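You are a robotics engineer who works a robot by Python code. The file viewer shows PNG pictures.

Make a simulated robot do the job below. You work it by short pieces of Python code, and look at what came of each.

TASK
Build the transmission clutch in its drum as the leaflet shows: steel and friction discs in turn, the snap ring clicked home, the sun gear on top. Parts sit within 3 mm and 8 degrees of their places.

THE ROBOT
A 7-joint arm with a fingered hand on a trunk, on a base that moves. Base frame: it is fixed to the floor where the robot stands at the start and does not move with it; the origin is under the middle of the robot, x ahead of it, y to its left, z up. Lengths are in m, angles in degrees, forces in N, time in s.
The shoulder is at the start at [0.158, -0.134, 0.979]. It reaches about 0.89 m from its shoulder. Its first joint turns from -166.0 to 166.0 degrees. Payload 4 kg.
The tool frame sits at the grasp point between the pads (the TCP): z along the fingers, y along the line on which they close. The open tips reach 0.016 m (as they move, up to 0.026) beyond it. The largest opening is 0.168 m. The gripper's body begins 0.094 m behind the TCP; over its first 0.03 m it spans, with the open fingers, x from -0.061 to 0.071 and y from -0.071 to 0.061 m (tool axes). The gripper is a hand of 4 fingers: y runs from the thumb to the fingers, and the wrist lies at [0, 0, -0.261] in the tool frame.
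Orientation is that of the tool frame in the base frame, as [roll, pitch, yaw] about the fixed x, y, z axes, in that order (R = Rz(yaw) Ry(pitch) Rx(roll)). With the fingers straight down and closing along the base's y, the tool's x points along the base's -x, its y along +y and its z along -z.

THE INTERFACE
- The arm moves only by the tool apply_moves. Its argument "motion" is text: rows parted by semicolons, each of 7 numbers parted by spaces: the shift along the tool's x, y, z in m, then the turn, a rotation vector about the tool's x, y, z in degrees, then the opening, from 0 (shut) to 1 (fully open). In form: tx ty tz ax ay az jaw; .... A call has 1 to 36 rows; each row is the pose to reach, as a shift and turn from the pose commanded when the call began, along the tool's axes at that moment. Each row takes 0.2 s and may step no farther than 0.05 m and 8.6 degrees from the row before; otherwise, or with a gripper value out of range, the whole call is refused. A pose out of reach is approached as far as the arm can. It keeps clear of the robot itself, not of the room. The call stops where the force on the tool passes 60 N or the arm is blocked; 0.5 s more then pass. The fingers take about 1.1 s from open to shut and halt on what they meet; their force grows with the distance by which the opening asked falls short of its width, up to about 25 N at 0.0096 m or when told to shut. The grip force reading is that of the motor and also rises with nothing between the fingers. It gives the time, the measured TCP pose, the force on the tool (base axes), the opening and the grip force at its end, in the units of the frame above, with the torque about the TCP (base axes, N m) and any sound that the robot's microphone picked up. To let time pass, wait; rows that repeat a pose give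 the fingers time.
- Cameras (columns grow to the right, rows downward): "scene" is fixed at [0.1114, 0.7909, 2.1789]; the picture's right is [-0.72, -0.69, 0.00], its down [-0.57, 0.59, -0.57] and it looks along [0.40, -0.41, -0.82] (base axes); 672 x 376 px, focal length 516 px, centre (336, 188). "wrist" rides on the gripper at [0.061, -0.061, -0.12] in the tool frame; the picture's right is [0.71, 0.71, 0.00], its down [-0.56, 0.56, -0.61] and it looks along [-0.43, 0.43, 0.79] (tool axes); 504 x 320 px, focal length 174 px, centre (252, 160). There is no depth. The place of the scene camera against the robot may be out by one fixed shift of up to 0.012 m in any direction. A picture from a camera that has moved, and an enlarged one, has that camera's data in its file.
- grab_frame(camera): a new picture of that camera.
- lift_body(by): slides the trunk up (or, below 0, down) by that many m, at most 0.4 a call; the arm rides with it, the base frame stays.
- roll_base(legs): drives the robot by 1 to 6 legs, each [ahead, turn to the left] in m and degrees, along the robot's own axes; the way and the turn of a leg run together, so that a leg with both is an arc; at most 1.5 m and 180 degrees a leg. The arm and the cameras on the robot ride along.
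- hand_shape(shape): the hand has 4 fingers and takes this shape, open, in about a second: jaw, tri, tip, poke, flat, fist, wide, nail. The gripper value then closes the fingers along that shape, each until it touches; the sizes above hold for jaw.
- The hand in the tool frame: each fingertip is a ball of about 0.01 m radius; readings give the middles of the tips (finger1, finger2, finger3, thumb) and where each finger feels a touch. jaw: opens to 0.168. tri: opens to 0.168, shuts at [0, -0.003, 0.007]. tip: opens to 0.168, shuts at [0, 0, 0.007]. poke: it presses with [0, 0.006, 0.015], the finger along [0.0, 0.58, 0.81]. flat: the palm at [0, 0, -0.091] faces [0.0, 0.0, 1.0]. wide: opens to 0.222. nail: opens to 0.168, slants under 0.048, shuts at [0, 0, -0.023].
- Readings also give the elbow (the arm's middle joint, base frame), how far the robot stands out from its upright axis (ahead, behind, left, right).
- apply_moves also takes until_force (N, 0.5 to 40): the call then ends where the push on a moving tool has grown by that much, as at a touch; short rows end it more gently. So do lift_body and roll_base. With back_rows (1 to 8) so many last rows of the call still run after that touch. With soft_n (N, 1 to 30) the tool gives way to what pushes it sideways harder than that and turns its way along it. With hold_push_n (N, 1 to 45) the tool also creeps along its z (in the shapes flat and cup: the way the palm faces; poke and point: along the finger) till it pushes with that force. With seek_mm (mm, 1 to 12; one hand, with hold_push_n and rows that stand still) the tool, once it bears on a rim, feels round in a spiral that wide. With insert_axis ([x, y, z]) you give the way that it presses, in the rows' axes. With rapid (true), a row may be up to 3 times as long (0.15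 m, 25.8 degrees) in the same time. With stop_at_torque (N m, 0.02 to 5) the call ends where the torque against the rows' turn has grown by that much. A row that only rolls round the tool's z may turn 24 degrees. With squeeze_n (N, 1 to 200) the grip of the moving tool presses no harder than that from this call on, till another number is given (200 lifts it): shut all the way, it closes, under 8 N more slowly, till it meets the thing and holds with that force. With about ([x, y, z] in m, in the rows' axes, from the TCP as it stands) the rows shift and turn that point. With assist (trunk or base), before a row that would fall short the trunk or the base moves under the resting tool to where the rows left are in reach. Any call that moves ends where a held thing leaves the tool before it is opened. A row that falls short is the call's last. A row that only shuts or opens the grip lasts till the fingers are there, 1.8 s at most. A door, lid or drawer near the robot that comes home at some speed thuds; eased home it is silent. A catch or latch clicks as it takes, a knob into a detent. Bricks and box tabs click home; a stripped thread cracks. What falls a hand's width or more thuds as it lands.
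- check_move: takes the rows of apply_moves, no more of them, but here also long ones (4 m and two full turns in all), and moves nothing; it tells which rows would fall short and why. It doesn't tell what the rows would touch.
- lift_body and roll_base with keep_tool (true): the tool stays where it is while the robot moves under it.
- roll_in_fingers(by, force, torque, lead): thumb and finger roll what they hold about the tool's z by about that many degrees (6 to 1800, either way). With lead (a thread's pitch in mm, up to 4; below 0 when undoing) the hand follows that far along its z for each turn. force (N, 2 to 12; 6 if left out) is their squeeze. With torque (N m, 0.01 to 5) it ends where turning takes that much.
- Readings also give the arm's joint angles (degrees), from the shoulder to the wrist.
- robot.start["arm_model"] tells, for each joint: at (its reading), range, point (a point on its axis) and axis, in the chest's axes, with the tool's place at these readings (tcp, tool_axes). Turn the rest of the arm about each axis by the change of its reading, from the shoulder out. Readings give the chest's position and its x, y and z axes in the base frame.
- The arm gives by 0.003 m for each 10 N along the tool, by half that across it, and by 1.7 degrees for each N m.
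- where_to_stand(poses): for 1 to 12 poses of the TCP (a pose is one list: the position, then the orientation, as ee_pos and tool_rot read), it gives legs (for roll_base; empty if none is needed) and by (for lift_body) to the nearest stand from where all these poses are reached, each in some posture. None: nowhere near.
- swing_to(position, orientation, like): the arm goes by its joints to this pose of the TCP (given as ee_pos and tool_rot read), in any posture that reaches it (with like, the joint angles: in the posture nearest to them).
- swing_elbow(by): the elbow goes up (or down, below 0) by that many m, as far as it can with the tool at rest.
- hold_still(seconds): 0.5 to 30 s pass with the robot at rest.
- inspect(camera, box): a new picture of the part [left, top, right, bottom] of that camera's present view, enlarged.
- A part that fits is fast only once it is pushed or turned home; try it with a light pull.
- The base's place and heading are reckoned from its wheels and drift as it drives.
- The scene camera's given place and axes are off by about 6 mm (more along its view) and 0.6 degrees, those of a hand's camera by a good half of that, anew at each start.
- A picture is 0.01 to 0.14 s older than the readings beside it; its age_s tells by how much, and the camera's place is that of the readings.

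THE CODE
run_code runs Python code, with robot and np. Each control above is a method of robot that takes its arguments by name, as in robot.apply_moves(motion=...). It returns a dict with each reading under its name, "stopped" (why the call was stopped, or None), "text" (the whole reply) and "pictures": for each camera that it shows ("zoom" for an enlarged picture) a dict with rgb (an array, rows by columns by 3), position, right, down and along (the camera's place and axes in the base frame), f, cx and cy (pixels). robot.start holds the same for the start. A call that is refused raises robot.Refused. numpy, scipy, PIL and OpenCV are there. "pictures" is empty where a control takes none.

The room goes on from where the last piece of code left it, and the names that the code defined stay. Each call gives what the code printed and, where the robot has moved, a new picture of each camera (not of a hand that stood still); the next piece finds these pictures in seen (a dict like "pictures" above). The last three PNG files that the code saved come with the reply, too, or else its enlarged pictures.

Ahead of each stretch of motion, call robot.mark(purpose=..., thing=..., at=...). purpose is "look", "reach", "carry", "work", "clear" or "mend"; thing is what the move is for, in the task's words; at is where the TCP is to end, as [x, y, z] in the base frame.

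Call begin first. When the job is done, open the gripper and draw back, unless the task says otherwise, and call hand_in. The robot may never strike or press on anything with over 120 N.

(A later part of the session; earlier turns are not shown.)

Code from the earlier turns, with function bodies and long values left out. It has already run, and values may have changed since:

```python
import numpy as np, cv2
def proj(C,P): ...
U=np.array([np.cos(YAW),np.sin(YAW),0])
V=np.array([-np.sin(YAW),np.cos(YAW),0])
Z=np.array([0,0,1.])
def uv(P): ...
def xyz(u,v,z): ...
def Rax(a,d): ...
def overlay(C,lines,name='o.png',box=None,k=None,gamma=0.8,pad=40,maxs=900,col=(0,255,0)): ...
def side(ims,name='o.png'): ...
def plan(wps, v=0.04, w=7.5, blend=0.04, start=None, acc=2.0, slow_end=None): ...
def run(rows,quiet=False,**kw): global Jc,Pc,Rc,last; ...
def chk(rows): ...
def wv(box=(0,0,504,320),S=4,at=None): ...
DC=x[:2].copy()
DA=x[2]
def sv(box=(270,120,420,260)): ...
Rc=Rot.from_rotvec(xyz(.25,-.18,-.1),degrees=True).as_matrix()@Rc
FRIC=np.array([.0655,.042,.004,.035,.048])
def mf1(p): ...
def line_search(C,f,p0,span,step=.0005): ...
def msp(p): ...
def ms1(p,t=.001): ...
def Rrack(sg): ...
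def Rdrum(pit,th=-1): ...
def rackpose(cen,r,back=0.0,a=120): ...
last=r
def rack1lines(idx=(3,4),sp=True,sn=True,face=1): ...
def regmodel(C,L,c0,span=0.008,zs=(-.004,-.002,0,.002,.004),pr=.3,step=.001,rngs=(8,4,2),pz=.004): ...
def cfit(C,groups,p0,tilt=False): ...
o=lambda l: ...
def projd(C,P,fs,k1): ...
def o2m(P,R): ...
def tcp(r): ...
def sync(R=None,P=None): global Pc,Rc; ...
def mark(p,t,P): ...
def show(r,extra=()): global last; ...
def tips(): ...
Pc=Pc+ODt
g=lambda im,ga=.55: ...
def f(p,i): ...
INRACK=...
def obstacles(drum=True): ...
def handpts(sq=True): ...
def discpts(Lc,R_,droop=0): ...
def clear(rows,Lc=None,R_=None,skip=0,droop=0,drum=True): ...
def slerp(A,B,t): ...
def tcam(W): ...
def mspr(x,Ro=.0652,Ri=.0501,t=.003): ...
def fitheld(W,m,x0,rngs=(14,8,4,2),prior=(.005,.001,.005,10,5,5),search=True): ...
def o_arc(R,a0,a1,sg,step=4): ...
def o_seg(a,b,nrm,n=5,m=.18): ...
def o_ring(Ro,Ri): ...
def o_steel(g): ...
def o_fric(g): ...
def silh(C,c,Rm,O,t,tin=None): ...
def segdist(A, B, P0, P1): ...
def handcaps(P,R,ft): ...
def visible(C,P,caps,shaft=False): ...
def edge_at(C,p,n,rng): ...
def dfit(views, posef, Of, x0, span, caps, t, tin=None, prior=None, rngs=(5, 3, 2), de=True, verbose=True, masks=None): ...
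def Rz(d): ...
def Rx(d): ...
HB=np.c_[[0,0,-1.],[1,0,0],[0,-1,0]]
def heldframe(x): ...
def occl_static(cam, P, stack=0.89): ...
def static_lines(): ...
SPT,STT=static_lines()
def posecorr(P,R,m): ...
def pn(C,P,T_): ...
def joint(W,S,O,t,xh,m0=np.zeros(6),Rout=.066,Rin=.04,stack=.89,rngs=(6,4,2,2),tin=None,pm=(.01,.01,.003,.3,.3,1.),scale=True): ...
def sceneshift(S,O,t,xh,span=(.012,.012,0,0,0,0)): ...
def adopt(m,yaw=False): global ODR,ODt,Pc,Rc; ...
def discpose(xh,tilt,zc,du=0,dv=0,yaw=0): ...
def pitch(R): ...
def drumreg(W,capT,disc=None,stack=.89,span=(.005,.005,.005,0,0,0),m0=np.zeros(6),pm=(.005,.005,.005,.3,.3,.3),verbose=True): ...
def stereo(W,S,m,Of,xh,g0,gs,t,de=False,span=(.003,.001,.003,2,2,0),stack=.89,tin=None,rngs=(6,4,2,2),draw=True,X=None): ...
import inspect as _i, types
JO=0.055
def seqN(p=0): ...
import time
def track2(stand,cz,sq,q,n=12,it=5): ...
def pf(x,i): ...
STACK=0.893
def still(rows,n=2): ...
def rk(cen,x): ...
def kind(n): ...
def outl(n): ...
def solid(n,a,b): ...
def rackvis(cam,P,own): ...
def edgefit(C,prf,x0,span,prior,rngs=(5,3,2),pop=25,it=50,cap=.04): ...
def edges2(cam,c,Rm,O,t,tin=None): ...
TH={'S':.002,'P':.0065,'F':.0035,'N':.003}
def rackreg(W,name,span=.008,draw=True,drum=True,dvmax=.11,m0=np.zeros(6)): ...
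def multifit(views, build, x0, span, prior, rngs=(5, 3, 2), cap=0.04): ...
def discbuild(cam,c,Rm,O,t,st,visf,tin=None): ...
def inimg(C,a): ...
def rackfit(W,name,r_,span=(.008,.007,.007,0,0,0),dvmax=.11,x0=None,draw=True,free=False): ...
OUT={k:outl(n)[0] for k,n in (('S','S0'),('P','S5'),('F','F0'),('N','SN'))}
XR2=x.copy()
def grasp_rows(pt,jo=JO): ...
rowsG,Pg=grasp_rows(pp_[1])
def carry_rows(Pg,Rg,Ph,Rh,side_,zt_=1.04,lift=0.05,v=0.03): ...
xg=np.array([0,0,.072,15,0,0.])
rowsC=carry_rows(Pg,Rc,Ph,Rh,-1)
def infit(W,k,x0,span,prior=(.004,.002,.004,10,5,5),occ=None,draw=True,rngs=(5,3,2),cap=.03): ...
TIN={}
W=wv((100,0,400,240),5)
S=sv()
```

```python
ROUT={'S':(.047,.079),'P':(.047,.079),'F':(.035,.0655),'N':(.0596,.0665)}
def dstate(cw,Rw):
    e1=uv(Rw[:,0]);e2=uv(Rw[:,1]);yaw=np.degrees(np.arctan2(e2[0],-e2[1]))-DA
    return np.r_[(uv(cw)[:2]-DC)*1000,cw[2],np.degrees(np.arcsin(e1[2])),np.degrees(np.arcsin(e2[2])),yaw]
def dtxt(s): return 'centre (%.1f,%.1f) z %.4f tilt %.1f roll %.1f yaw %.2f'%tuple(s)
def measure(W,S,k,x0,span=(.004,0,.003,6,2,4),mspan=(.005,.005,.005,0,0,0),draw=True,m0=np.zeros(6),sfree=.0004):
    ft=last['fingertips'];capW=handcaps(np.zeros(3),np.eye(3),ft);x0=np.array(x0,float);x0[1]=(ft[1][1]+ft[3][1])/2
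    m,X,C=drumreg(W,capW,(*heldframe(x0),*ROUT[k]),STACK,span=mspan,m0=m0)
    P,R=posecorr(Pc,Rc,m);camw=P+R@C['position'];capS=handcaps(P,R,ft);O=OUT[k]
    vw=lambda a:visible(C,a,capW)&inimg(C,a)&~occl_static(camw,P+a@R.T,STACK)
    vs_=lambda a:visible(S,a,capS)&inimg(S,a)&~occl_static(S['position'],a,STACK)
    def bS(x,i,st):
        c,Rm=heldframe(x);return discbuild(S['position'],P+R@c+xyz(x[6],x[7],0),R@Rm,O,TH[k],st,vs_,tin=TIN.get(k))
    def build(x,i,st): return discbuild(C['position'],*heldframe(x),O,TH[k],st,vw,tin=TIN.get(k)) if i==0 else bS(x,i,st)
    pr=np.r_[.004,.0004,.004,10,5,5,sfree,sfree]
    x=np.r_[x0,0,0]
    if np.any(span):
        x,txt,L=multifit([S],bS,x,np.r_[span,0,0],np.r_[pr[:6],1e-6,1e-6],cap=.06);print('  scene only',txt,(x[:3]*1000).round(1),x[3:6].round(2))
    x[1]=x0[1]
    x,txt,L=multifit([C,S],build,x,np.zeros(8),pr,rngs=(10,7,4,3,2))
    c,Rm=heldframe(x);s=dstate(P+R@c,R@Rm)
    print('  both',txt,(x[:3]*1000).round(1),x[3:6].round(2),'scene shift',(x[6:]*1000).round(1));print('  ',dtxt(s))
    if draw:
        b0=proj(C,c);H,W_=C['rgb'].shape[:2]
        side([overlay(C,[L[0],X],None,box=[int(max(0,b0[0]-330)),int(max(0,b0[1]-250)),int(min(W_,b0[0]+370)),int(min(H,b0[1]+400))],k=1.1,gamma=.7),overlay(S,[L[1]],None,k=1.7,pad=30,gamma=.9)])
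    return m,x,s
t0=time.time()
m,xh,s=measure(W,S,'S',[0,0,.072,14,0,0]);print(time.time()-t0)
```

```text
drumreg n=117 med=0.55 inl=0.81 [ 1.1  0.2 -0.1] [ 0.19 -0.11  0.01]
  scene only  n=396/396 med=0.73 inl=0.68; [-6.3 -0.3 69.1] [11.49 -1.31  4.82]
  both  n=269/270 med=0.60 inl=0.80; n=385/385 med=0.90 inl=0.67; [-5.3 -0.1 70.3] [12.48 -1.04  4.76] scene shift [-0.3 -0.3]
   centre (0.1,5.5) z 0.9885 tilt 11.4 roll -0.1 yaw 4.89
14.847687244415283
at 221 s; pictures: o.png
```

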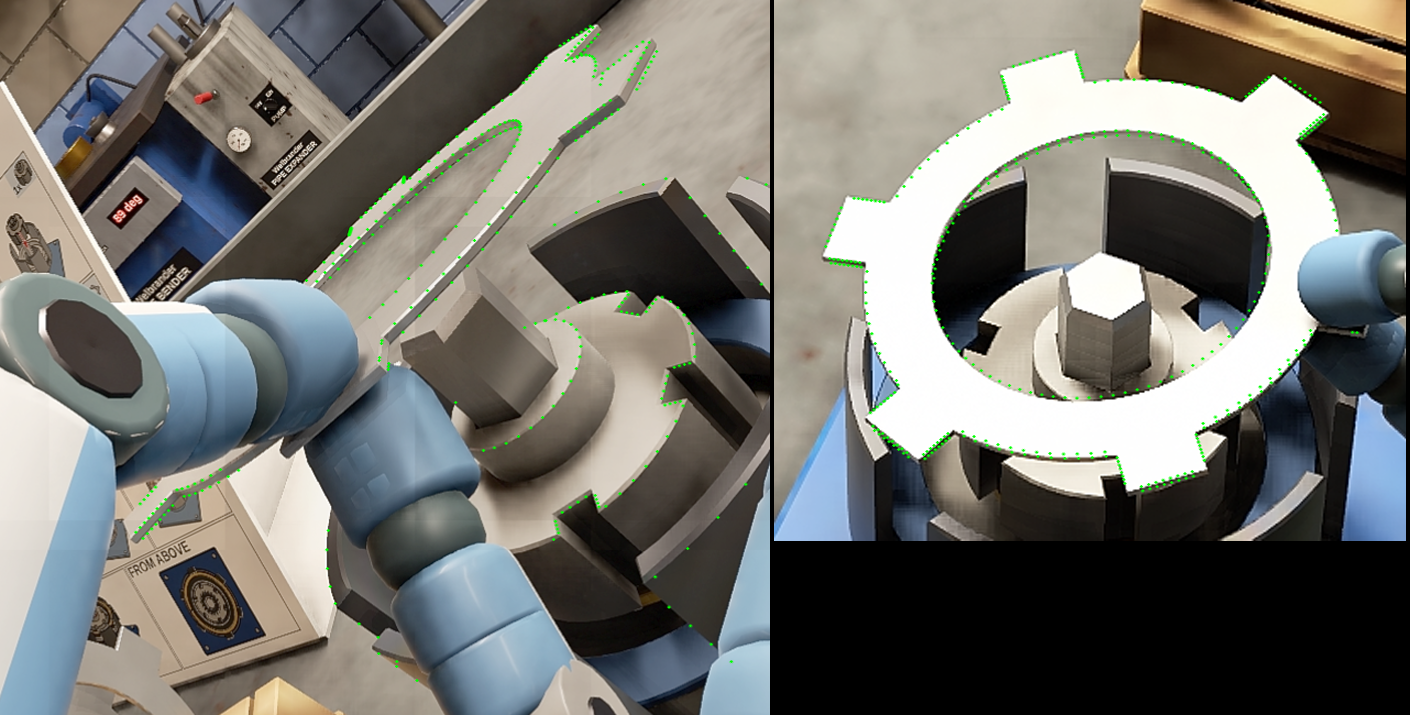

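```python
adopt(m)
P1,R1=discpose(xh,12,0.955); print(uv(P1),pitch(R1))
Pm_,Rm_=discpose(xh,12,0.975)
rows=plan([(Pm_,Rm_,0),(P1,R1,0)],v=0.015,w=3,blend=0.006,acc=1,slow_end=2)
r=run(still(rows,3))
W=wv((100,0,400,240),5); S=sv()
m,xh,s=measure(W,S,'S',xh[:6],span=(0,0,0,0,0,0),mspan=(.002,.002,.002,0,0,0))
```

```text
[ 0.6153 -0.1164  0.9695] -0.5259633021145348
F [ 0.2 -0.2 -1.2] T [-0.01  0.09  0.02] w 0.0003 g 25.1 q [-79, 114, 58, 110, -72, -57, 112] | touch: [None, [0.0007, 0.0011, 0.0067], None, [0.0003, -0.0022, 0.0043]]
   cam-tcp [ 0.6145 -0.1161  0.9702] err mm [-0.9  0.3  0.7] deg [-0.21 -0.68  0.36]
  drumreg n=132 med=0.45 inl=0.76 [-0.5  0.4  0.4] [-0.01 -0.13 -0.01]
  both  n=238/241 med=0.43 inl=0.83; n=385/385 med=0.70 inl=0.73; [-5.2 -0.3 70.5] [14.01 -0.97  4.74] scene shift [-1.  -0.1]
   centre (-0.6,0.3) z 0.9538 tilt 13.4 roll -0.2 yaw -0.05
at 223 s; pictures: scene, wrist, o.png
```

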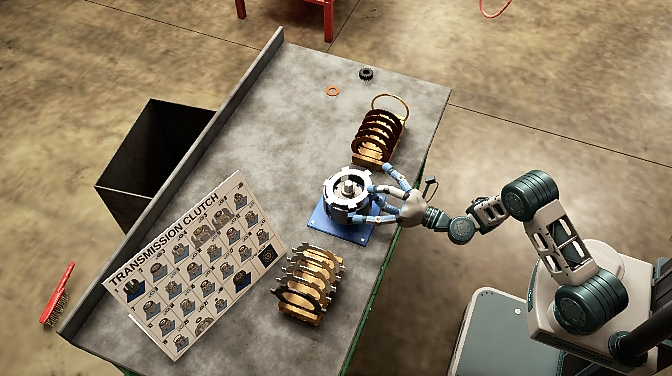

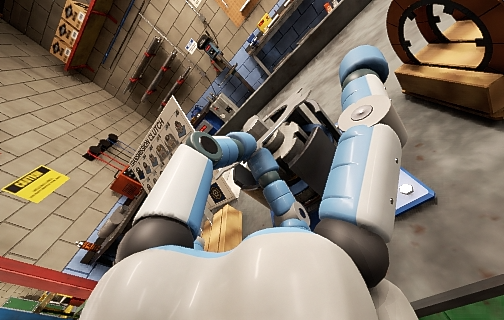

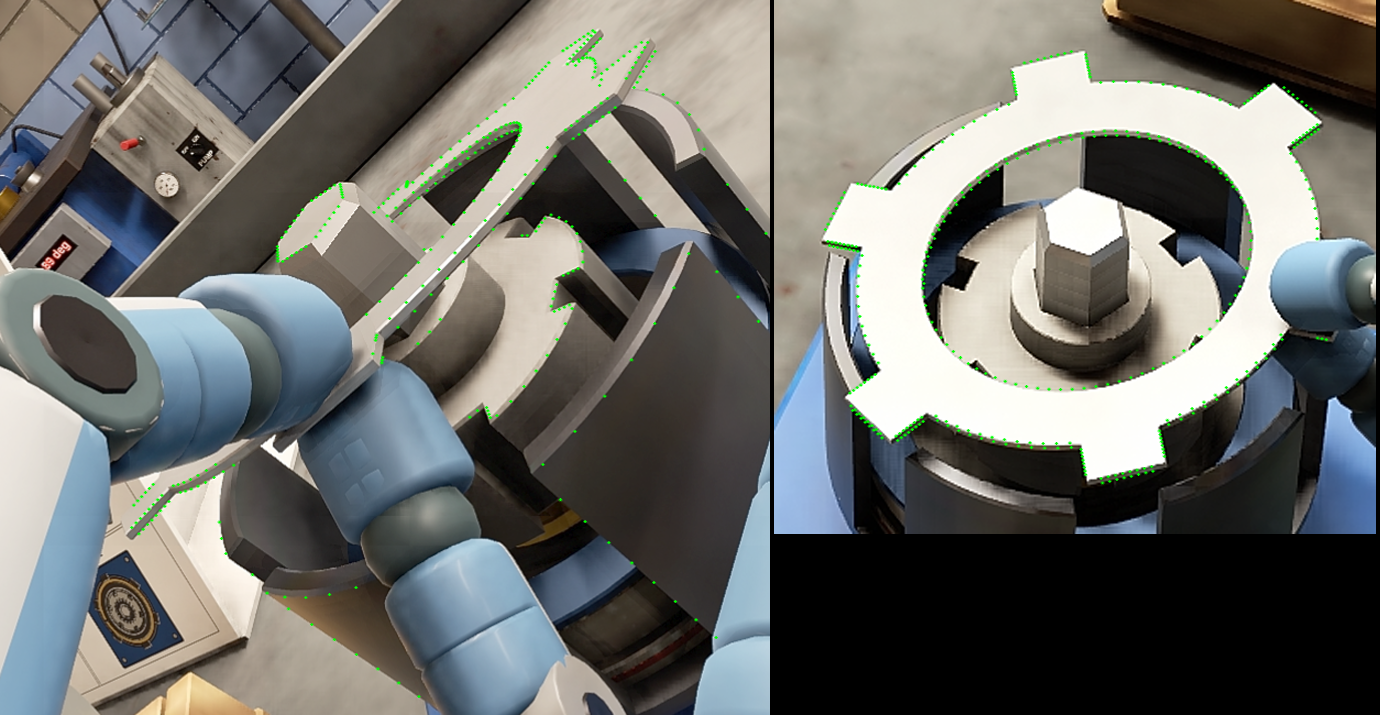

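```python
adopt(m)
tl=9; zc=STACK+0.001+0.0658*np.sin(np.radians(tl))
P1,R1=discpose(xh,tl,0.948,0.0003,-0.0002); P2,R2=discpose(xh,tl,zc,0.0003,-0.0002); print(uv(P1),uv(P2),pitch(R2))
rows=plan([(P1,R1,0),(P2,R2,0)],v=0.005,w=2,blend=0.001,acc=1,slow_end=1)
chk(rows+[(P2-U*.035+Z*.004,R2,0)])
r=run(rows,until_force=3)
W=wv((100,0,400,240),5); S=sv()
side([cv2.resize(W['rgb'][300:1100,500:1300],None,fx=1,fy=1),cv2.resize(S['rgb'][280:660,280:700],None,fx=2,fy=2)])
```

```text
[ 0.6148 -0.1165  0.9582] [ 0.6148 -0.1165  0.9144] -5.042948419824594
check: every row is in reach
F [-0.4  0.6 -0.9] T [0.03 0.03 0.05] w 0.0003 g 25.3 q [-91, 124, 79, 85, -73, -60, 113] | touch: [None, [0.0004, 0.0017, 0.0064], None, [-0.0005, -0.0021, 0.0052]]
   cam-tcp [ 0.614  -0.1176  0.9145] err mm [-0.8 -1.   0. ] deg [-0.49 -0.44  0.18]
at 226 s; pictures: scene, wrist, o.png
```

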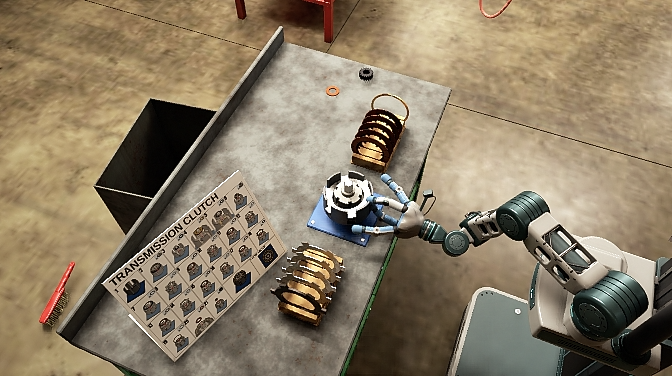

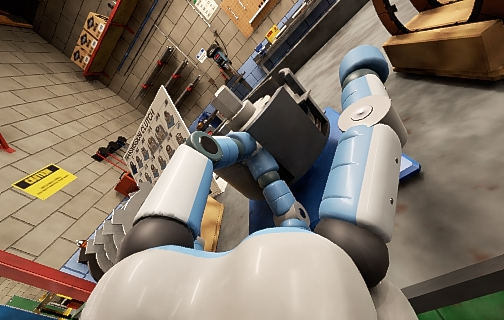

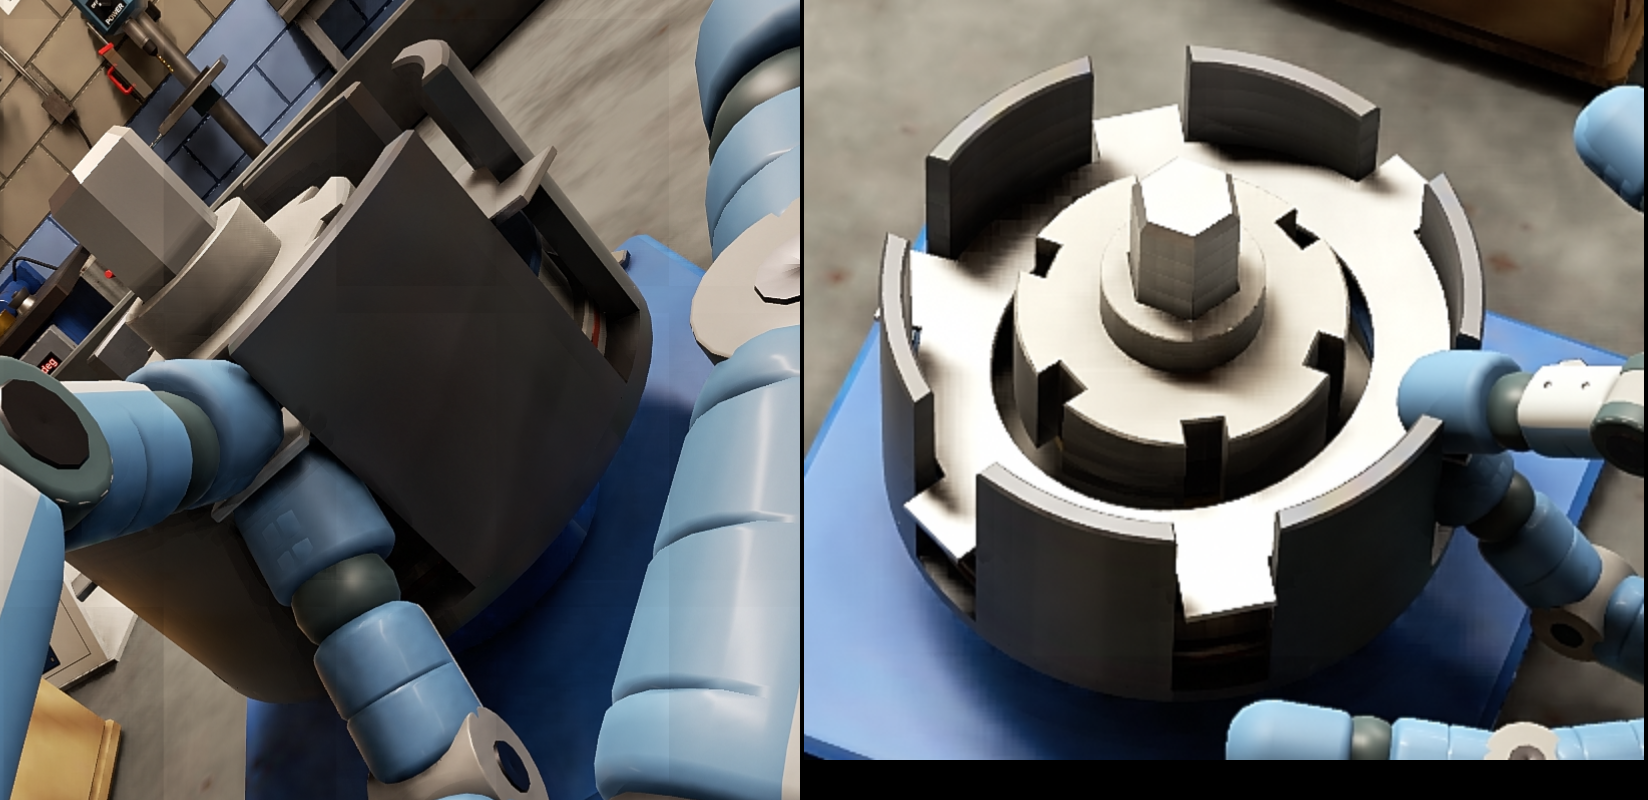

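```python
UD=Rz(DA)@U
def release_rows(dz=0.004,back=0.04):
    Pa=Pc+Z*dz; Pb=Pa-UD*back
    return [(Pc+Z*dz/2,Rc,0.03),(Pa,Rc,JO)]+plan([(Pb,Rc,JO)],v=0.012,start=(Pa,Rc,JO),acc=1,slow_end=0.01),Pb
def pre_rows(Pb,Rb,cen,r_,back=0.028):
    Pp,Rp=rackpose(cen,r_,back);Pq,_=rackpose(cen,r_,back+0.022)
    sg=np.sign(uv(Pp)[1]-uv(Pb)[1]);mid=(Pb+Pq)/2;mid[2]=max(1.0,Pq[2])
    return plan([(Pb+Z*0.035-U*0.012+V*0.005*sg,slerp(Rb,Rp,0.08),JO),(mid-U*0.015,slerp(Rb,Rp,0.55),JO),(Pq,Rp,JO),(Pp,Rp,JO)],v=0.035,blend=[0.02,0.06,0.015],start=(Pb,Rb,JO),acc=1.5)
XR1=np.r_[-.006,.003,-.003,0,0,0,0]
rowsR,Pb=release_rows()
rowsP=pre_rows(Pb,Rc,np.array(INRACK['F0'][0][:3])+XR1[:3],0.0585)
clear(rowsP); chk(rowsR+rowsP)
```

```text
clear hand 26@16 rows 17
check: every row is in reach
at 226 s; pictures: scene, wrist
```

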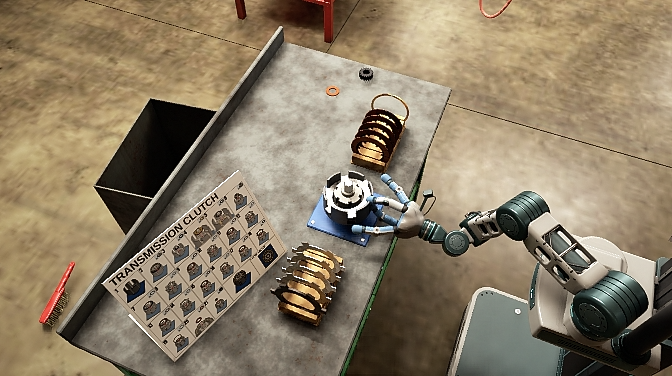

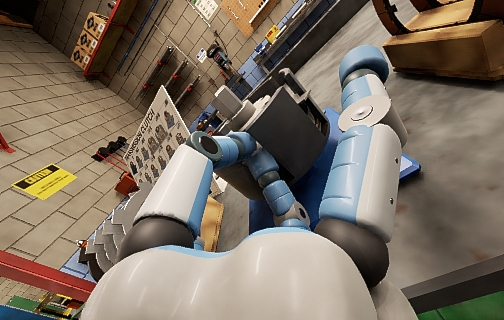

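```python
mark('clear','steel disc 1',Pb)
r=run(rowsR)
W=wv((100,0,400,240),5); S=sv()
side([cv2.resize(W['rgb'][300:1100,500:1300],None,fx=1,fy=1),cv2.resize(S['rgb'][280:660,280:700],None,fx=2,fy=2)])
```

```text
F [ 0.1 -1.   0.3] T [-0.02 -0.01 -0.01] w 0.0096 g 0.1 q [-100, 134, 79, 88, -79, -60, 106]
   cam-tcp [ 0.5738 -0.119   0.9199] err mm [-1.  -2.2  1.4] deg [-0.52 -0.53  0.19]
at 227 s; pictures: scene, wrist, o.png
```

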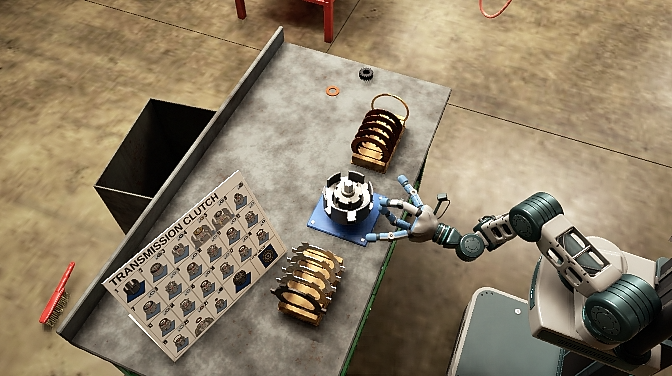

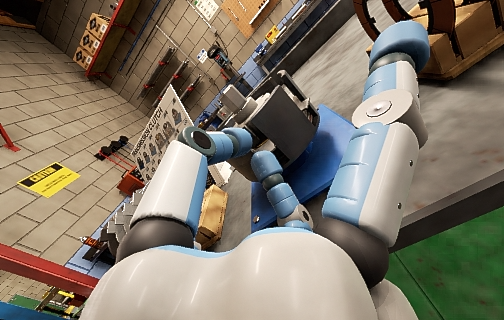

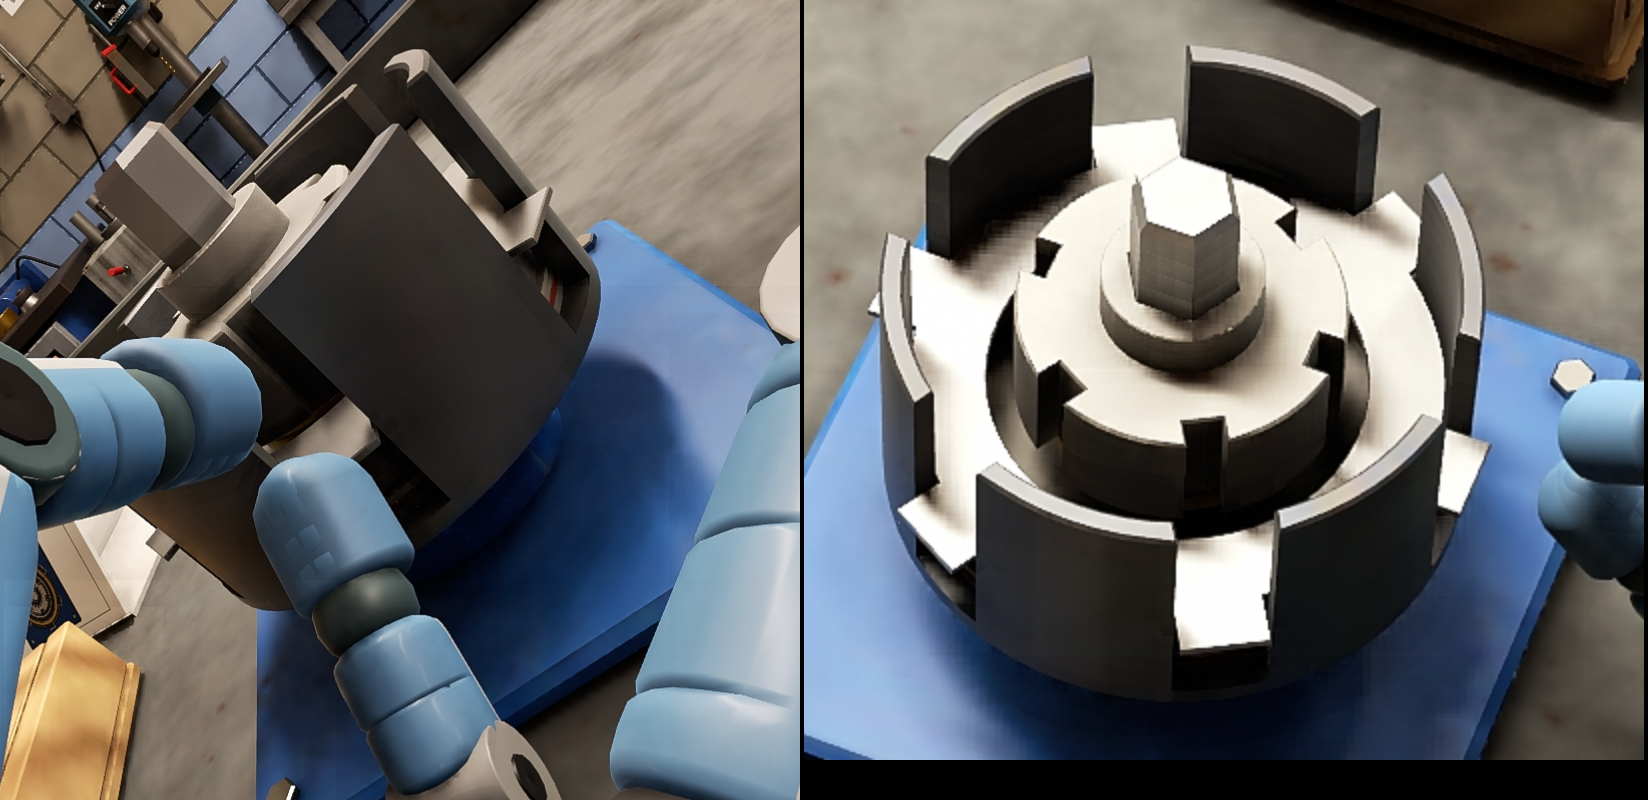

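```python
def seatcheck(k,zg,W=None,S=None,span=(.0015,.0015,.003,0,0,0),draw=True,free=False):
    ft=last['fingertips'];vs=[S];P,R=Pc,Rc;m=None
    if W is not None:
        m,X,C=drumreg(W,handcaps(np.zeros(3),np.eye(3),ft),None,zg,span=(.003,.003,.003,0,0,0));P,R=posecorr(Pc,Rc,m)
        W2=dict(W);W2.update(position=P+R@C['position'],right=R@C['right'],down=R@C['down'],along=R@C['along']);vs=[S,W2]
    caps=handcaps(P,R,ft)
    def pf(x): return xyz(DC[0]+x[0],DC[1]+x[1],x[2]),Rz(DA+x[5])@Rax(V,x[3])@Rax(U,x[4])@np.c_[-U,-V,Z]
    def build(x,i,st): return discbuild(vs[i]['position'],*pf(x),OUT[k],TH[k],st,lambda a:visible(vs[i],a,caps)&inimg(vs[i],a)&~occl_static(vs[i]['position'],a,x[2]-.005),tin=TIN.get(k))
    x,txt,L=multifit(vs,build,np.r_[0,0,zg,0,0,0],span,[.002,.002,.003,2,2,1],cap=.05)
    print('  seat',txt,dtxt(dstate(*pf(x))))
    if draw: side([overlay(vs[i],[L[i]],None,k=2.0 if i==0 else 1.3,pad=40) for i in range(len(vs))])
    return x,m
xs,m=seatcheck('S',0.894,W,S,draw=False)
STACK=0.895
mark('reach','friction disc 1',rackpose(INRACK['F0'][0],0.0585)[0])
r=run(still(rowsP,2))
W=wv((100,0,400,240),5)
TIN={'F':.002}
x,x1,pp_=rackfit(W,'F0',.0585,span=(.004,.004,.004,0,2.5,0),x0=XR1.copy(),dvmax=.07,free=True)
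```

```text
drumreg n=209 med=0.64 inl=0.77 [ 0.7 -1.3  0.8] [-0.08  0.36 -0.21]
  seat  n=254/256 med=0.84 inl=0.66; n=91/107 med=0.37 inl=0.77; centre (0.3,-0.1) z 0.8939 tilt 0.6 roll -0.2 yaw -0.03
F [ 0.2 -0.  -0.4] T [-0.03 -0.02  0.02] w 0.0096 g 0.1 q [-44, 88, 44, 65, -29, 44, 71]
   cam-tcp [ 0.6423 -0.3133  0.9688] err mm [ 1.7 -1.   1.8] deg [-0.17 -0.21  0.5 ]
  rack  n=514/530 med=1.05 inl=0.57; [-2.7  2.  -3.8] [-1.05 -0.8   0.43] -1.34 | own  n=186/195 med=0.97 inl=0.66; [-2.8  2.  -3.8] [-0.98 -0.81  0.44]
  pinch point in tool mm [array([ 3.5,  0.5, 37.3]), array([ 3.4,  0.5, 37.3])]
at 231 s; pictures: scene, wrist, o.png
```

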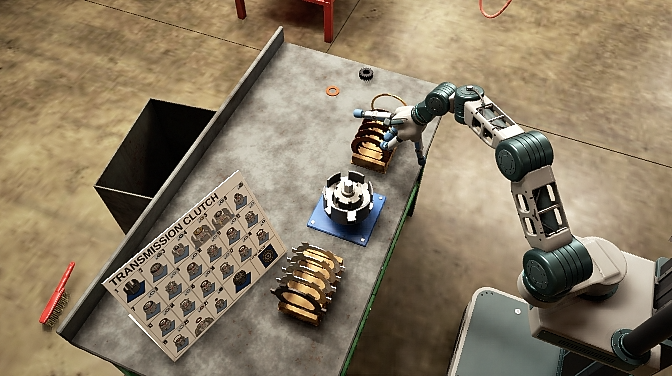

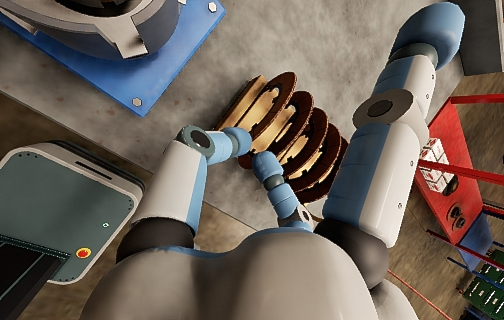

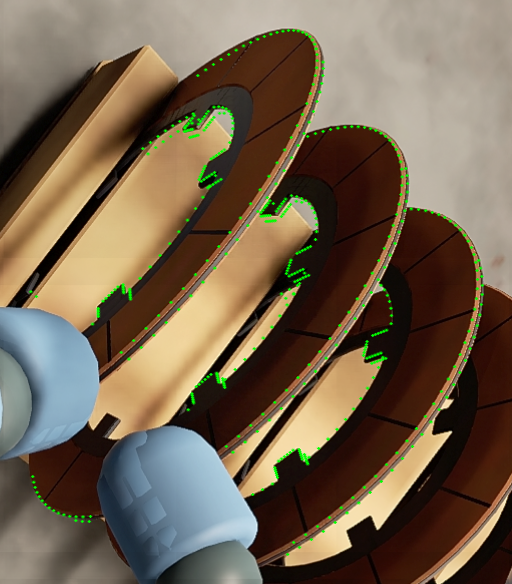

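```python
W6=wv((190,50,370,220),6)
caps=handcaps(Pc,Rc,last['fingertips']);near=['F0','F1','F2']
def build(x,i,st):
    X=[];T=[];S_=[];O=o_fric(x[8:12])
    for k,n in enumerate(near):
        c,Rm=rk(INRACK[n][0],x)
        a,b,s=discbuild(W6['position'],c+V*(0,x[12],x[13])[k],Rm,O,x[6],None if st is None else st[k],lambda a:rackvis(W6['position']-xyz(*x[:3]),a-xyz(*x[:3]),n)&visible(W6,a,caps)&inimg(W6,a),tin=x[7])
        X.append(a);T.append(b);S_.append(s)
    return np.vstack(X),np.vstack(T),S_
x0=np.r_[-.002,.002,-.0035,0,0,.4,.003,.0015,FRIC[:4],0,0]
for spn in (np.r_[.003,.003,.003,2,2.5,1,np.zeros(8)],):
    xf,txt,L=multifit([W6],build,x0,spn,np.r_[.004,.004,.004,1,1,.5,.0005,.0005,.0002,.0005,.0005,.0005,.0005,.0005],cap=.03,rngs=(7,5,3,2))
    print(txt,(xf[:3]*1000).round(1),xf[3:6].round(2),(xf[6:]*1000).round(2))
overlay(W6,L,'o.png',k=1.5,pad=30,gamma=.6);
```

```text
n=525/532 med=0.56 inl=0.78; [-2.4  2.9 -4.6] [-0.53  0.29  0.11] [ 2.64  0.88 65.45 41.99  4.19 35.15 -0.22 -0.35]
at 231 s; pictures: o.png
```

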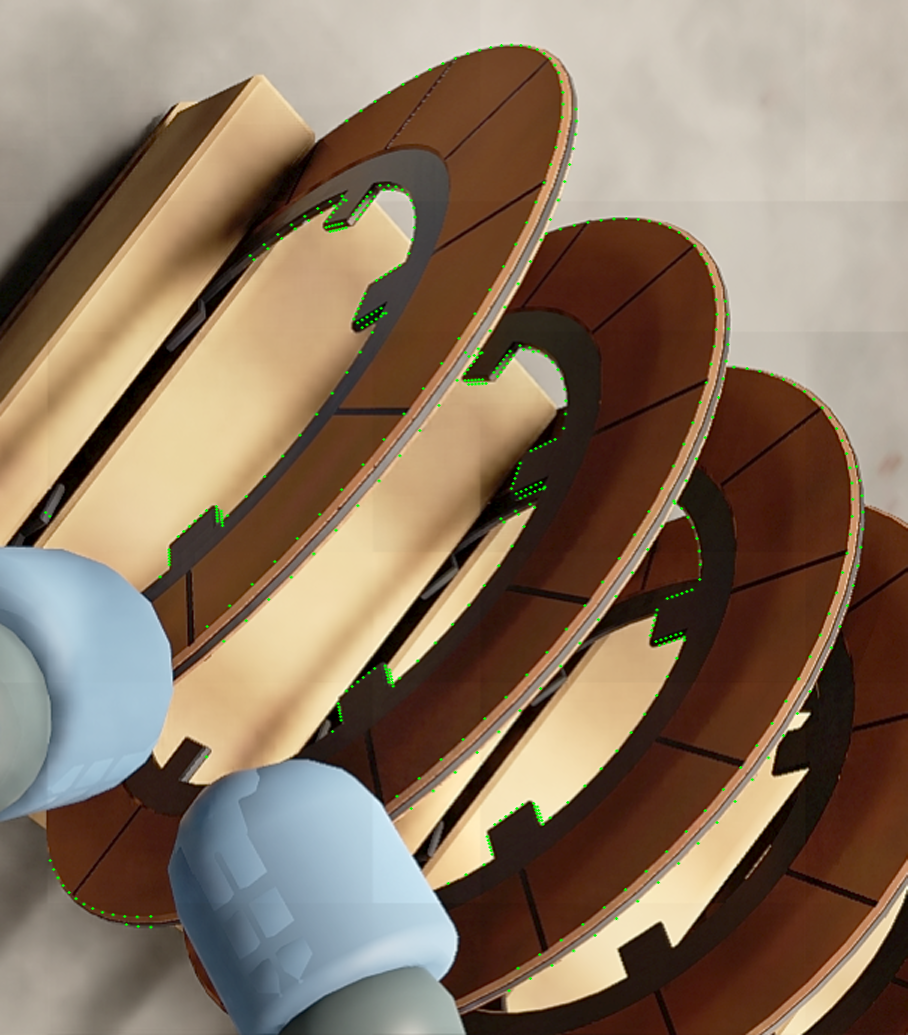

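```python
FRIC[:4]=[.06545,.042,.0042,.03515]; OUT['F']=o_fric(FRIC); TH['F']=.0027; TIN={'F':.001}
src=_i.getsource(rackfit).replace("&inimg(W,a))","&inimg(W,a),tin=TIN.get(kind(n)))"); exec(src)
XR1=np.r_[xf[:6],0]
def pinchpt(name,x,r_):
    c,Rm=rk(INRACK[name][0],x);return c+Rm@(r_*np.array([np.cos(np.radians(120)),np.sin(np.radians(120)),0]))
pt=pinchpt('F0',xf,.059); print(((pt-Pc)@Rc*1000).round(1))
rowsG,Pg=grasp_rows(pt)
xg=np.array([-.002,0,.059,7,0,2.])
Ph,Rh=discpose(xg,12,0.98); print(uv(Ph),pitch(Rh))
save=INRACK.pop('F0')
rowsC=carry_rows(Pg,Rc,Ph,Rh,0,zt_=1.03)
clear(rowsC,0.059,0.066,skip=4,droop=15); chk(rowsG+rowsC)
```

```text
[ 2.9  0.5 37.7]
[ 0.6265 -0.1172  0.9929] 4.992769867391038
clear hand 19@21 disc 11@15 rows 22
check: every row is in reach
at 231 s; pictures: scene, wrist
```

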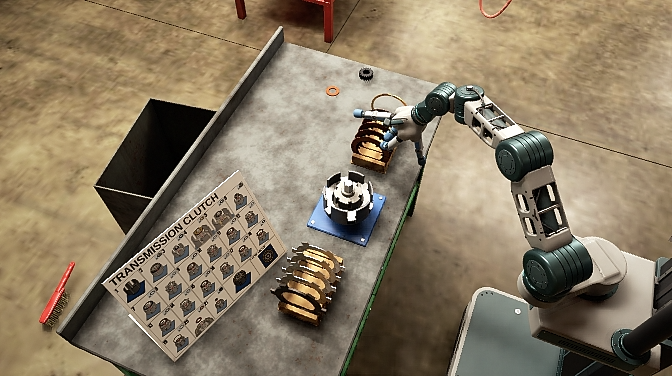

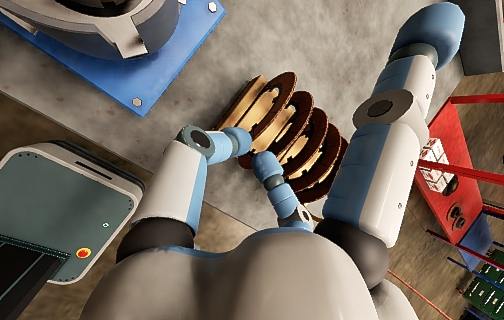

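```python
rowsC=carry_rows(Pg,Rc,Ph,Rh,0,zt_=1.04)
clear(rowsC,0.059,0.066,skip=4,droop=15)
r=run(rowsG+[(Pg,Rc,JO),(Pg,Rc,0)]); tips()
ft=r['fingertips']; gap=ft[1][1]-ft[3][1]; print('gap',gap)
if r['touch'][1] is not None and r['touch'][3] is not None and not r['stopped']:
    mark('carry','friction disc 1',discpose(xg,13,0.91)[0])
    r=run(still(rowsC,3)); tips()
    W=wv((100,0,400,240),5); S=sv()
    m,xh,s=measure(W,S,'F',xg,span=(.004,0,.003,6,2,5))
```

```text
clear hand 19@21 disc 18@21 rows 22
F [-0.2  0.1  0.8] T [0.02 0.   0.01] w 0.0 g 25.4 q [-43, 84, 48, 63, -27, 42, 70] | touch: [None, [-0.0005, 0.0017, 0.0055], None, [0.0, -0.0012, 0.0061]]
   cam-tcp [ 0.66   -0.3136  0.9438] err mm [ 1.6 -0.9  2. ] deg [-0.22 -0.23  0.41]
   tips [0.0003, 0.0078, 0.0065] [0.0, -0.0083, 0.0061]
gap 0.0161
F [ 0.1  0.1 -1.1] T [ 0.    0.06 -0.01] w 0.001 g 25.2 q [-73, 109, 47, 115, -60, -49, 124] | touch: [None, [0.0005, 0.0016, 0.0057], None, [-0.0002, -0.0026, 0.0044]]
   cam-tcp [ 0.625  -0.1156  0.9941] err mm [-1.6  1.6  1.2] deg [-0.52 -0.4   0.32]
   tips [0.0004, 0.0077, 0.0053] [0.0006, -0.0078, 0.006]
  drumreg n=132 med=0.74 inl=0.86 [-0.1  1.1  0.1] [-0.1   0.04 -0.1 ]
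  scene only  n=382/382 med=0.40 inl=0.81; [ 2.2  5.9 55.6] [2.83 0.22 2.46]
  both  n=250/267 med=0.89 inl=0.66; n=387/387 med=0.50 inl=0.80; [-1.8  0.3 56. ] [3.04 0.46 2.56] scene shift [-2.3 -0.4]
   centre (-2.4,0.8) z 0.9842 tilt 8.1 roll -0.3 yaw 0.41
at 238 s; pictures: scene, wrist, o.png
```

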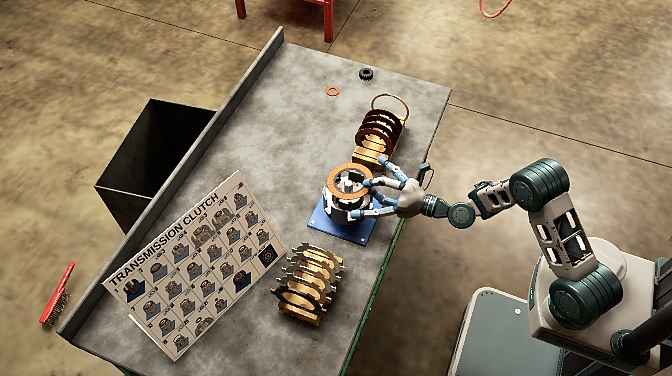

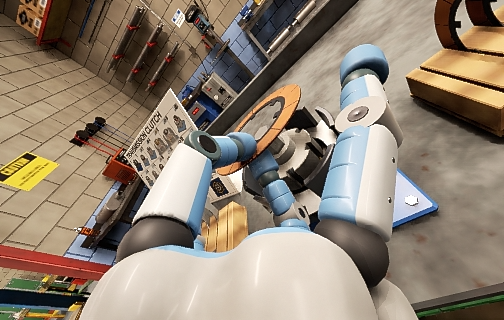

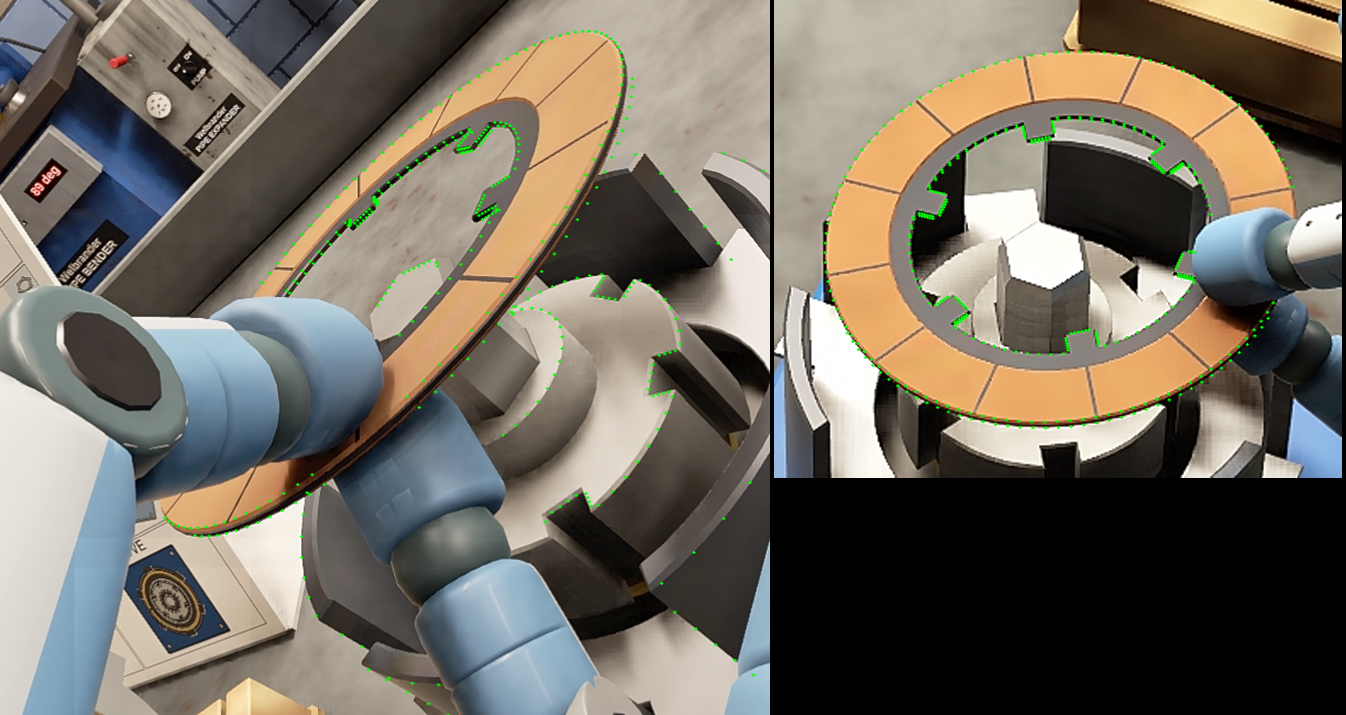

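```python
xw,L=infit(W,'F',[-.002,0,.057,3,0,2.5],[.003,0,.004,3,2,2],prior=(.004,.0004,.004,10,5,5))
P_,R_=posecorr(Pc,Rc,m);c,Rm=heldframe(xw);print(dtxt(dstate(P_+R_@c,R_@Rm)))
def scenefit(S,k,cw,Rw,span=(.004,.004,0,0,0,0),prior=(.003,.003,1e-6,1e-3,1e-3,1),caps=None):
    caps=caps or handcaps(Pc,Rc,last['fingertips'])
    def pf(x): return cw+xyz(*x[:3]),Rz(x[5])@Rax(V,x[3])@Rax(U,x[4])@Rw
    def build(x,i,st): return discbuild(S['position'],*pf(x),OUT[k],TH[k],st,lambda a:visible(S,a,caps)&inimg(S,a)&~occl_static(S['position'],a,STACK),tin=TIN.get(k))
    x,txt,L=multifit([S],build,np.zeros(6),span,prior,cap=.06);print('  scene',txt,dtxt(dstate(*pf(x))));return x,L
x_,L2=scenefit(S,'F',P_+R_@c,R_@Rm)
x_,L2=scenefit(S,'F',P_+R_@c,R_@Rm,prior=(.003,.003,.003,2,2,1))
```

```text
infit  n=266/266 med=0.43 inl=0.84; [-2.5  0.8 57.4] [ 2.96 -0.05  2.69]
centre (-1.1,1.5) z 0.9836 tilt 8.0 roll 0.2 yaw 0.61
  scene  n=388/388 med=0.63 inl=0.84; centre (-4.5,-0.1) z 0.9836 tilt 8.0 roll 0.2 yaw 0.17
  scene  n=382/382 med=0.39 inl=0.81; centre (-3.4,-3.1) z 0.9789 tilt 7.9 roll -0.0 yaw 0.36
at 238 s; pictures: o.png
```

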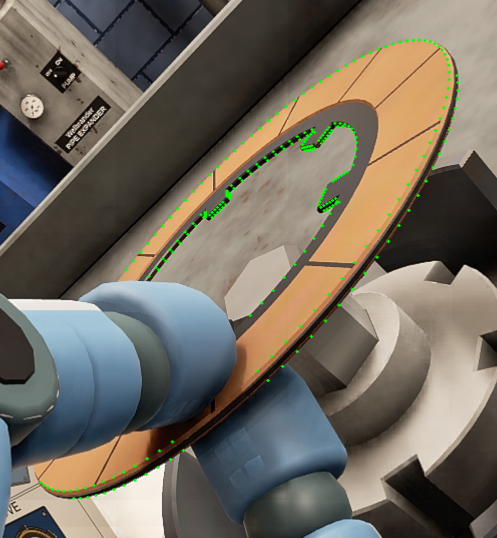

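```python
m_=m.copy(); m_[:3]+=[-.0015,-.0005,.0006]
adopt(m_); xh=np.array([-.002,.0003,.056,3,0.2,2.55])
P1,R1=discpose(xh,11,0.950); print(uv(P1),pitch(R1))
Pm_,Rm_=discpose(xh,10.5,0.968)
rows=plan([(Pm_,Rm_,0),(P1,R1,0)],v=0.015,w=3,blend=0.006,acc=1,slow_end=2)
r=run(still(rows,3))
W=wv((100,0,400,240),5); S=sv()
m,xh2,s=measure(W,S,'F',xh,span=(0,0,0,0,0,0),mspan=(.003,.002,.002,0,0,0),sfree=.003)
```

```text
[ 0.6293 -0.1167  0.962 ] 7.989190904241342
F [ 0.1  0.2 -1. ] T [0.02 0.09 0.  ] w 0.0011 g 24.7 q [-70, 106, 51, 114, -58, -50, 124] | touch: [None, [-0.0001, 0.0009, 0.0063], None, [0.0003, -0.0018, 0.005]]
   cam-tcp [ 0.63   -0.1168  0.9617] err mm [ 0.7 -0.1 -0.3] deg [-0.05 -0.72  0.62]
  drumreg n=122 med=0.42 inl=0.83 [ 2.9 -0.2 -1.2] [ 0.03 -0.42  0.19]
  both  n=221/226 med=0.76 inl=0.72; n=384/384 med=0.75 inl=0.77; [-2.2  0.  56.1] [3.13 0.35 2.57] scene shift [-2.1 -1.1]
   centre (3.1,0.3) z 0.9494 tilt 10.7 roll -0.2 yaw 0.17
at 240 s; pictures: scene, wrist, o.png
```

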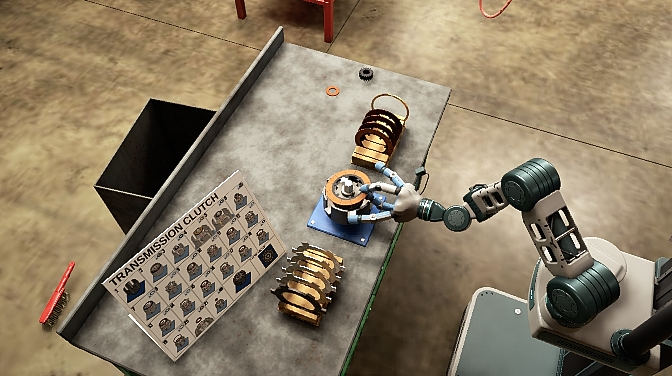

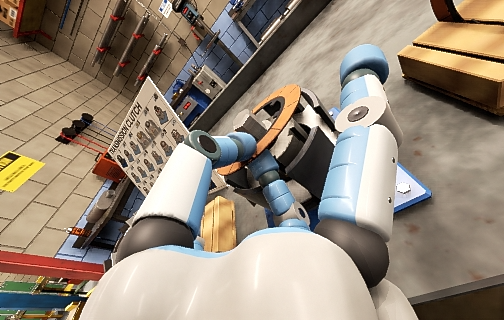

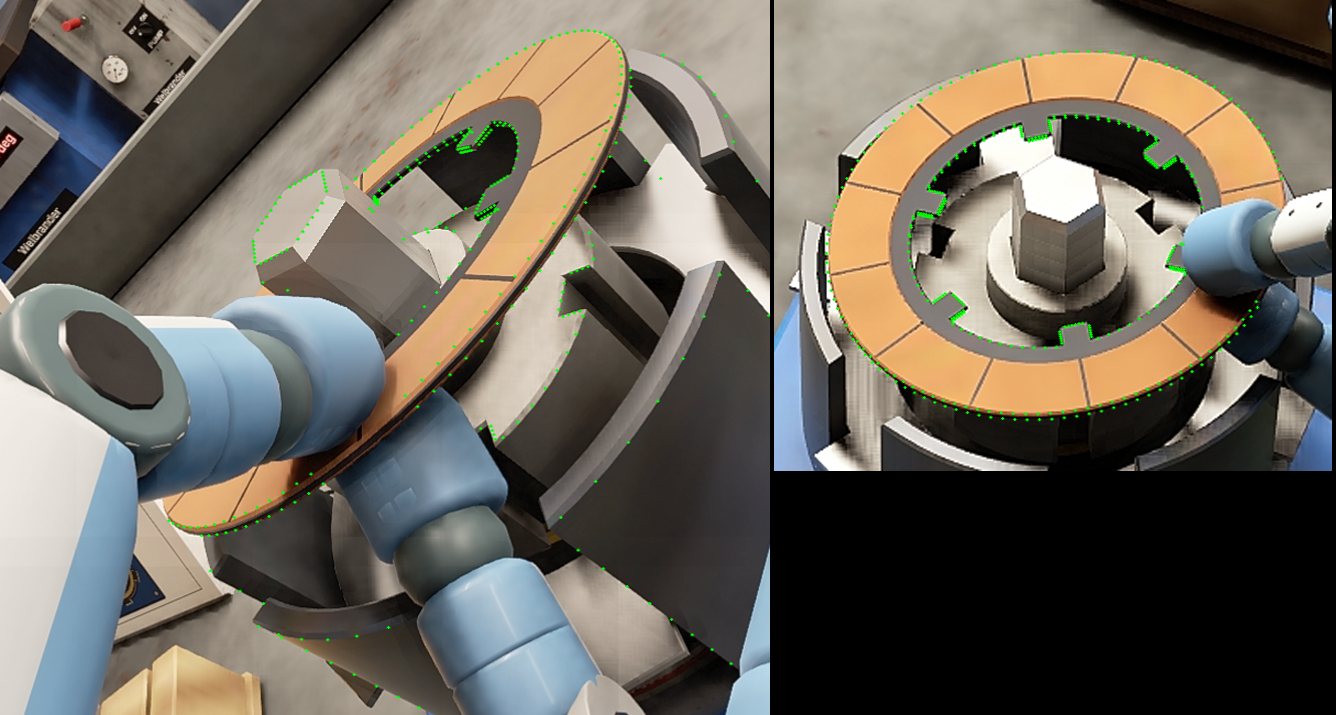

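```python
def jointfit(W,S,k,m0,x0,Of,g0,gs,draw=True,rngs=(6,4,3,2,2),sprior=1e-6,ysig=.0003):
    ft=last['fingertips'];capW=handcaps(np.zeros(3),np.eye(3),ft);C=tcam(W);P0,R0=posecorr(Pc,Rc,m0);capS=handcaps(P0,R0,ft);camw=P0+R0@C['position']
    c0,Rm0=heldframe(x0);Rin,Rout=ROUT[k]
    def notdisc(cam,a,c,Rm):
        d=cam-a;k_=((c-a)@Rm[:,2])/(d@Rm[:,2]);h=np.linalg.norm(a+k_[:,None]*d-c,axis=1);return ~((k_>0)&(k_<1)&(h>Rin-.002)&(h<Rout+.003))
    a=(SPT-P0)@R0;kw=visible(C,a,capW)&inimg(C,a)&~occl_static(camw,SPT,STACK)&notdisc(C['position'],a,c0,Rm0)
    ks=visible(S,SPT,capS)&inimg(S,SPT)&~occl_static(S['position'],SPT,STACK)&notdisc(S['position'],SPT,P0+R0@c0,R0@Rm0)
    vw=lambda a:visible(C,a,capW)&inimg(C,a)&~occl_static(camw,P0+a@R0.T,STACK)
    vs_=lambda a:visible(S,a,capS)&inimg(S,a)&~occl_static(S['position'],a,STACK)
    def build(x,i,st):
        P,R=posecorr(Pc,Rc,x[:6]);c,Rm=heldframe(x[6:12]);sh=xyz(x[12],x[13],0);g=x[16:]
        if i==0: return discbuild(C['position'],c,Rm,Of(g),x[14],st,vw,tin=x[15] if k=='F' else None)
        if i==1: return discbuild(S['position'],P+R@c+sh,R@Rm,Of(g),x[14],st,vs_,tin=x[15] if k=='F' else None)
        if i==2: return (SPT[kw]-P)@R,STT[kw]@R,0
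        return SPT[ks]+sh,STT[ks],0
    X0=np.r_[m0,x0[:6],0,0,TH[k],TIN.get(k,0),g0];X0[7]=(ft[1][1]+ft[3][1])/2
    pr=np.r_[.003,.003,.003,.3,.3,.3,.003,ysig,.003,5,3,3,sprior,sprior,.0003,.0003,gs]
    x,txt,L=multifit([C,S,C,S],build,X0,np.zeros(len(X0)),pr,rngs=rngs)
    P,R=posecorr(Pc,Rc,x[:6]);c,Rm=heldframe(x[6:12]);s=dstate(P+R@c,R@Rm)
    print('  joint',txt);print('   m',(x[:3]*1000).round(1),x[3:6].round(2),'held',(x[6:9]*1000).round(1),x[9:12].round(2),'rest',(x[12:]*1000).round(2));print('   ',dtxt(s))
    if draw:
        b0=proj(C,c);H,W_=C['rgb'].shape[:2]
        side([overlay(C,[L[0],L[2]],None,box=[int(max(0,b0[0]-330)),int(max(0,b0[1]-250)),int(min(W_,b0[0]+370)),int(min(H,b0[1]+400))],k=1.1,gamma=.7),overlay(S,[L[1],L[3]],None,box=[290,260,650,620],k=2.2,gamma=.9)])
    return x,s
xj,s=jointfit(W,S,'F',m,xh2[:6],o_fric,FRIC[:4],[.001]*4,sprior=.001)
```

```text
joint  n=227/235 med=0.46 inl=0.89; n=387/387 med=0.32 inl=0.85; n=124/125 med=0.40 inl=0.84; n=188/188 med=0.64 inl=0.81;
   m [ 2.8 -0.2 -1.2] [ 0.03 -0.49  0.19] held [-1.4 -0.7 54. ] [ 2.74 -0.    2.43] rest [-0.35  0.19  0.05  0.06 64.97 41.49  3.98 34.94]
    centre (1.1,-0.5) z 0.9510 tilt 10.3 roll 0.2 yaw 0.11
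at 240 s; pictures: o.png
```

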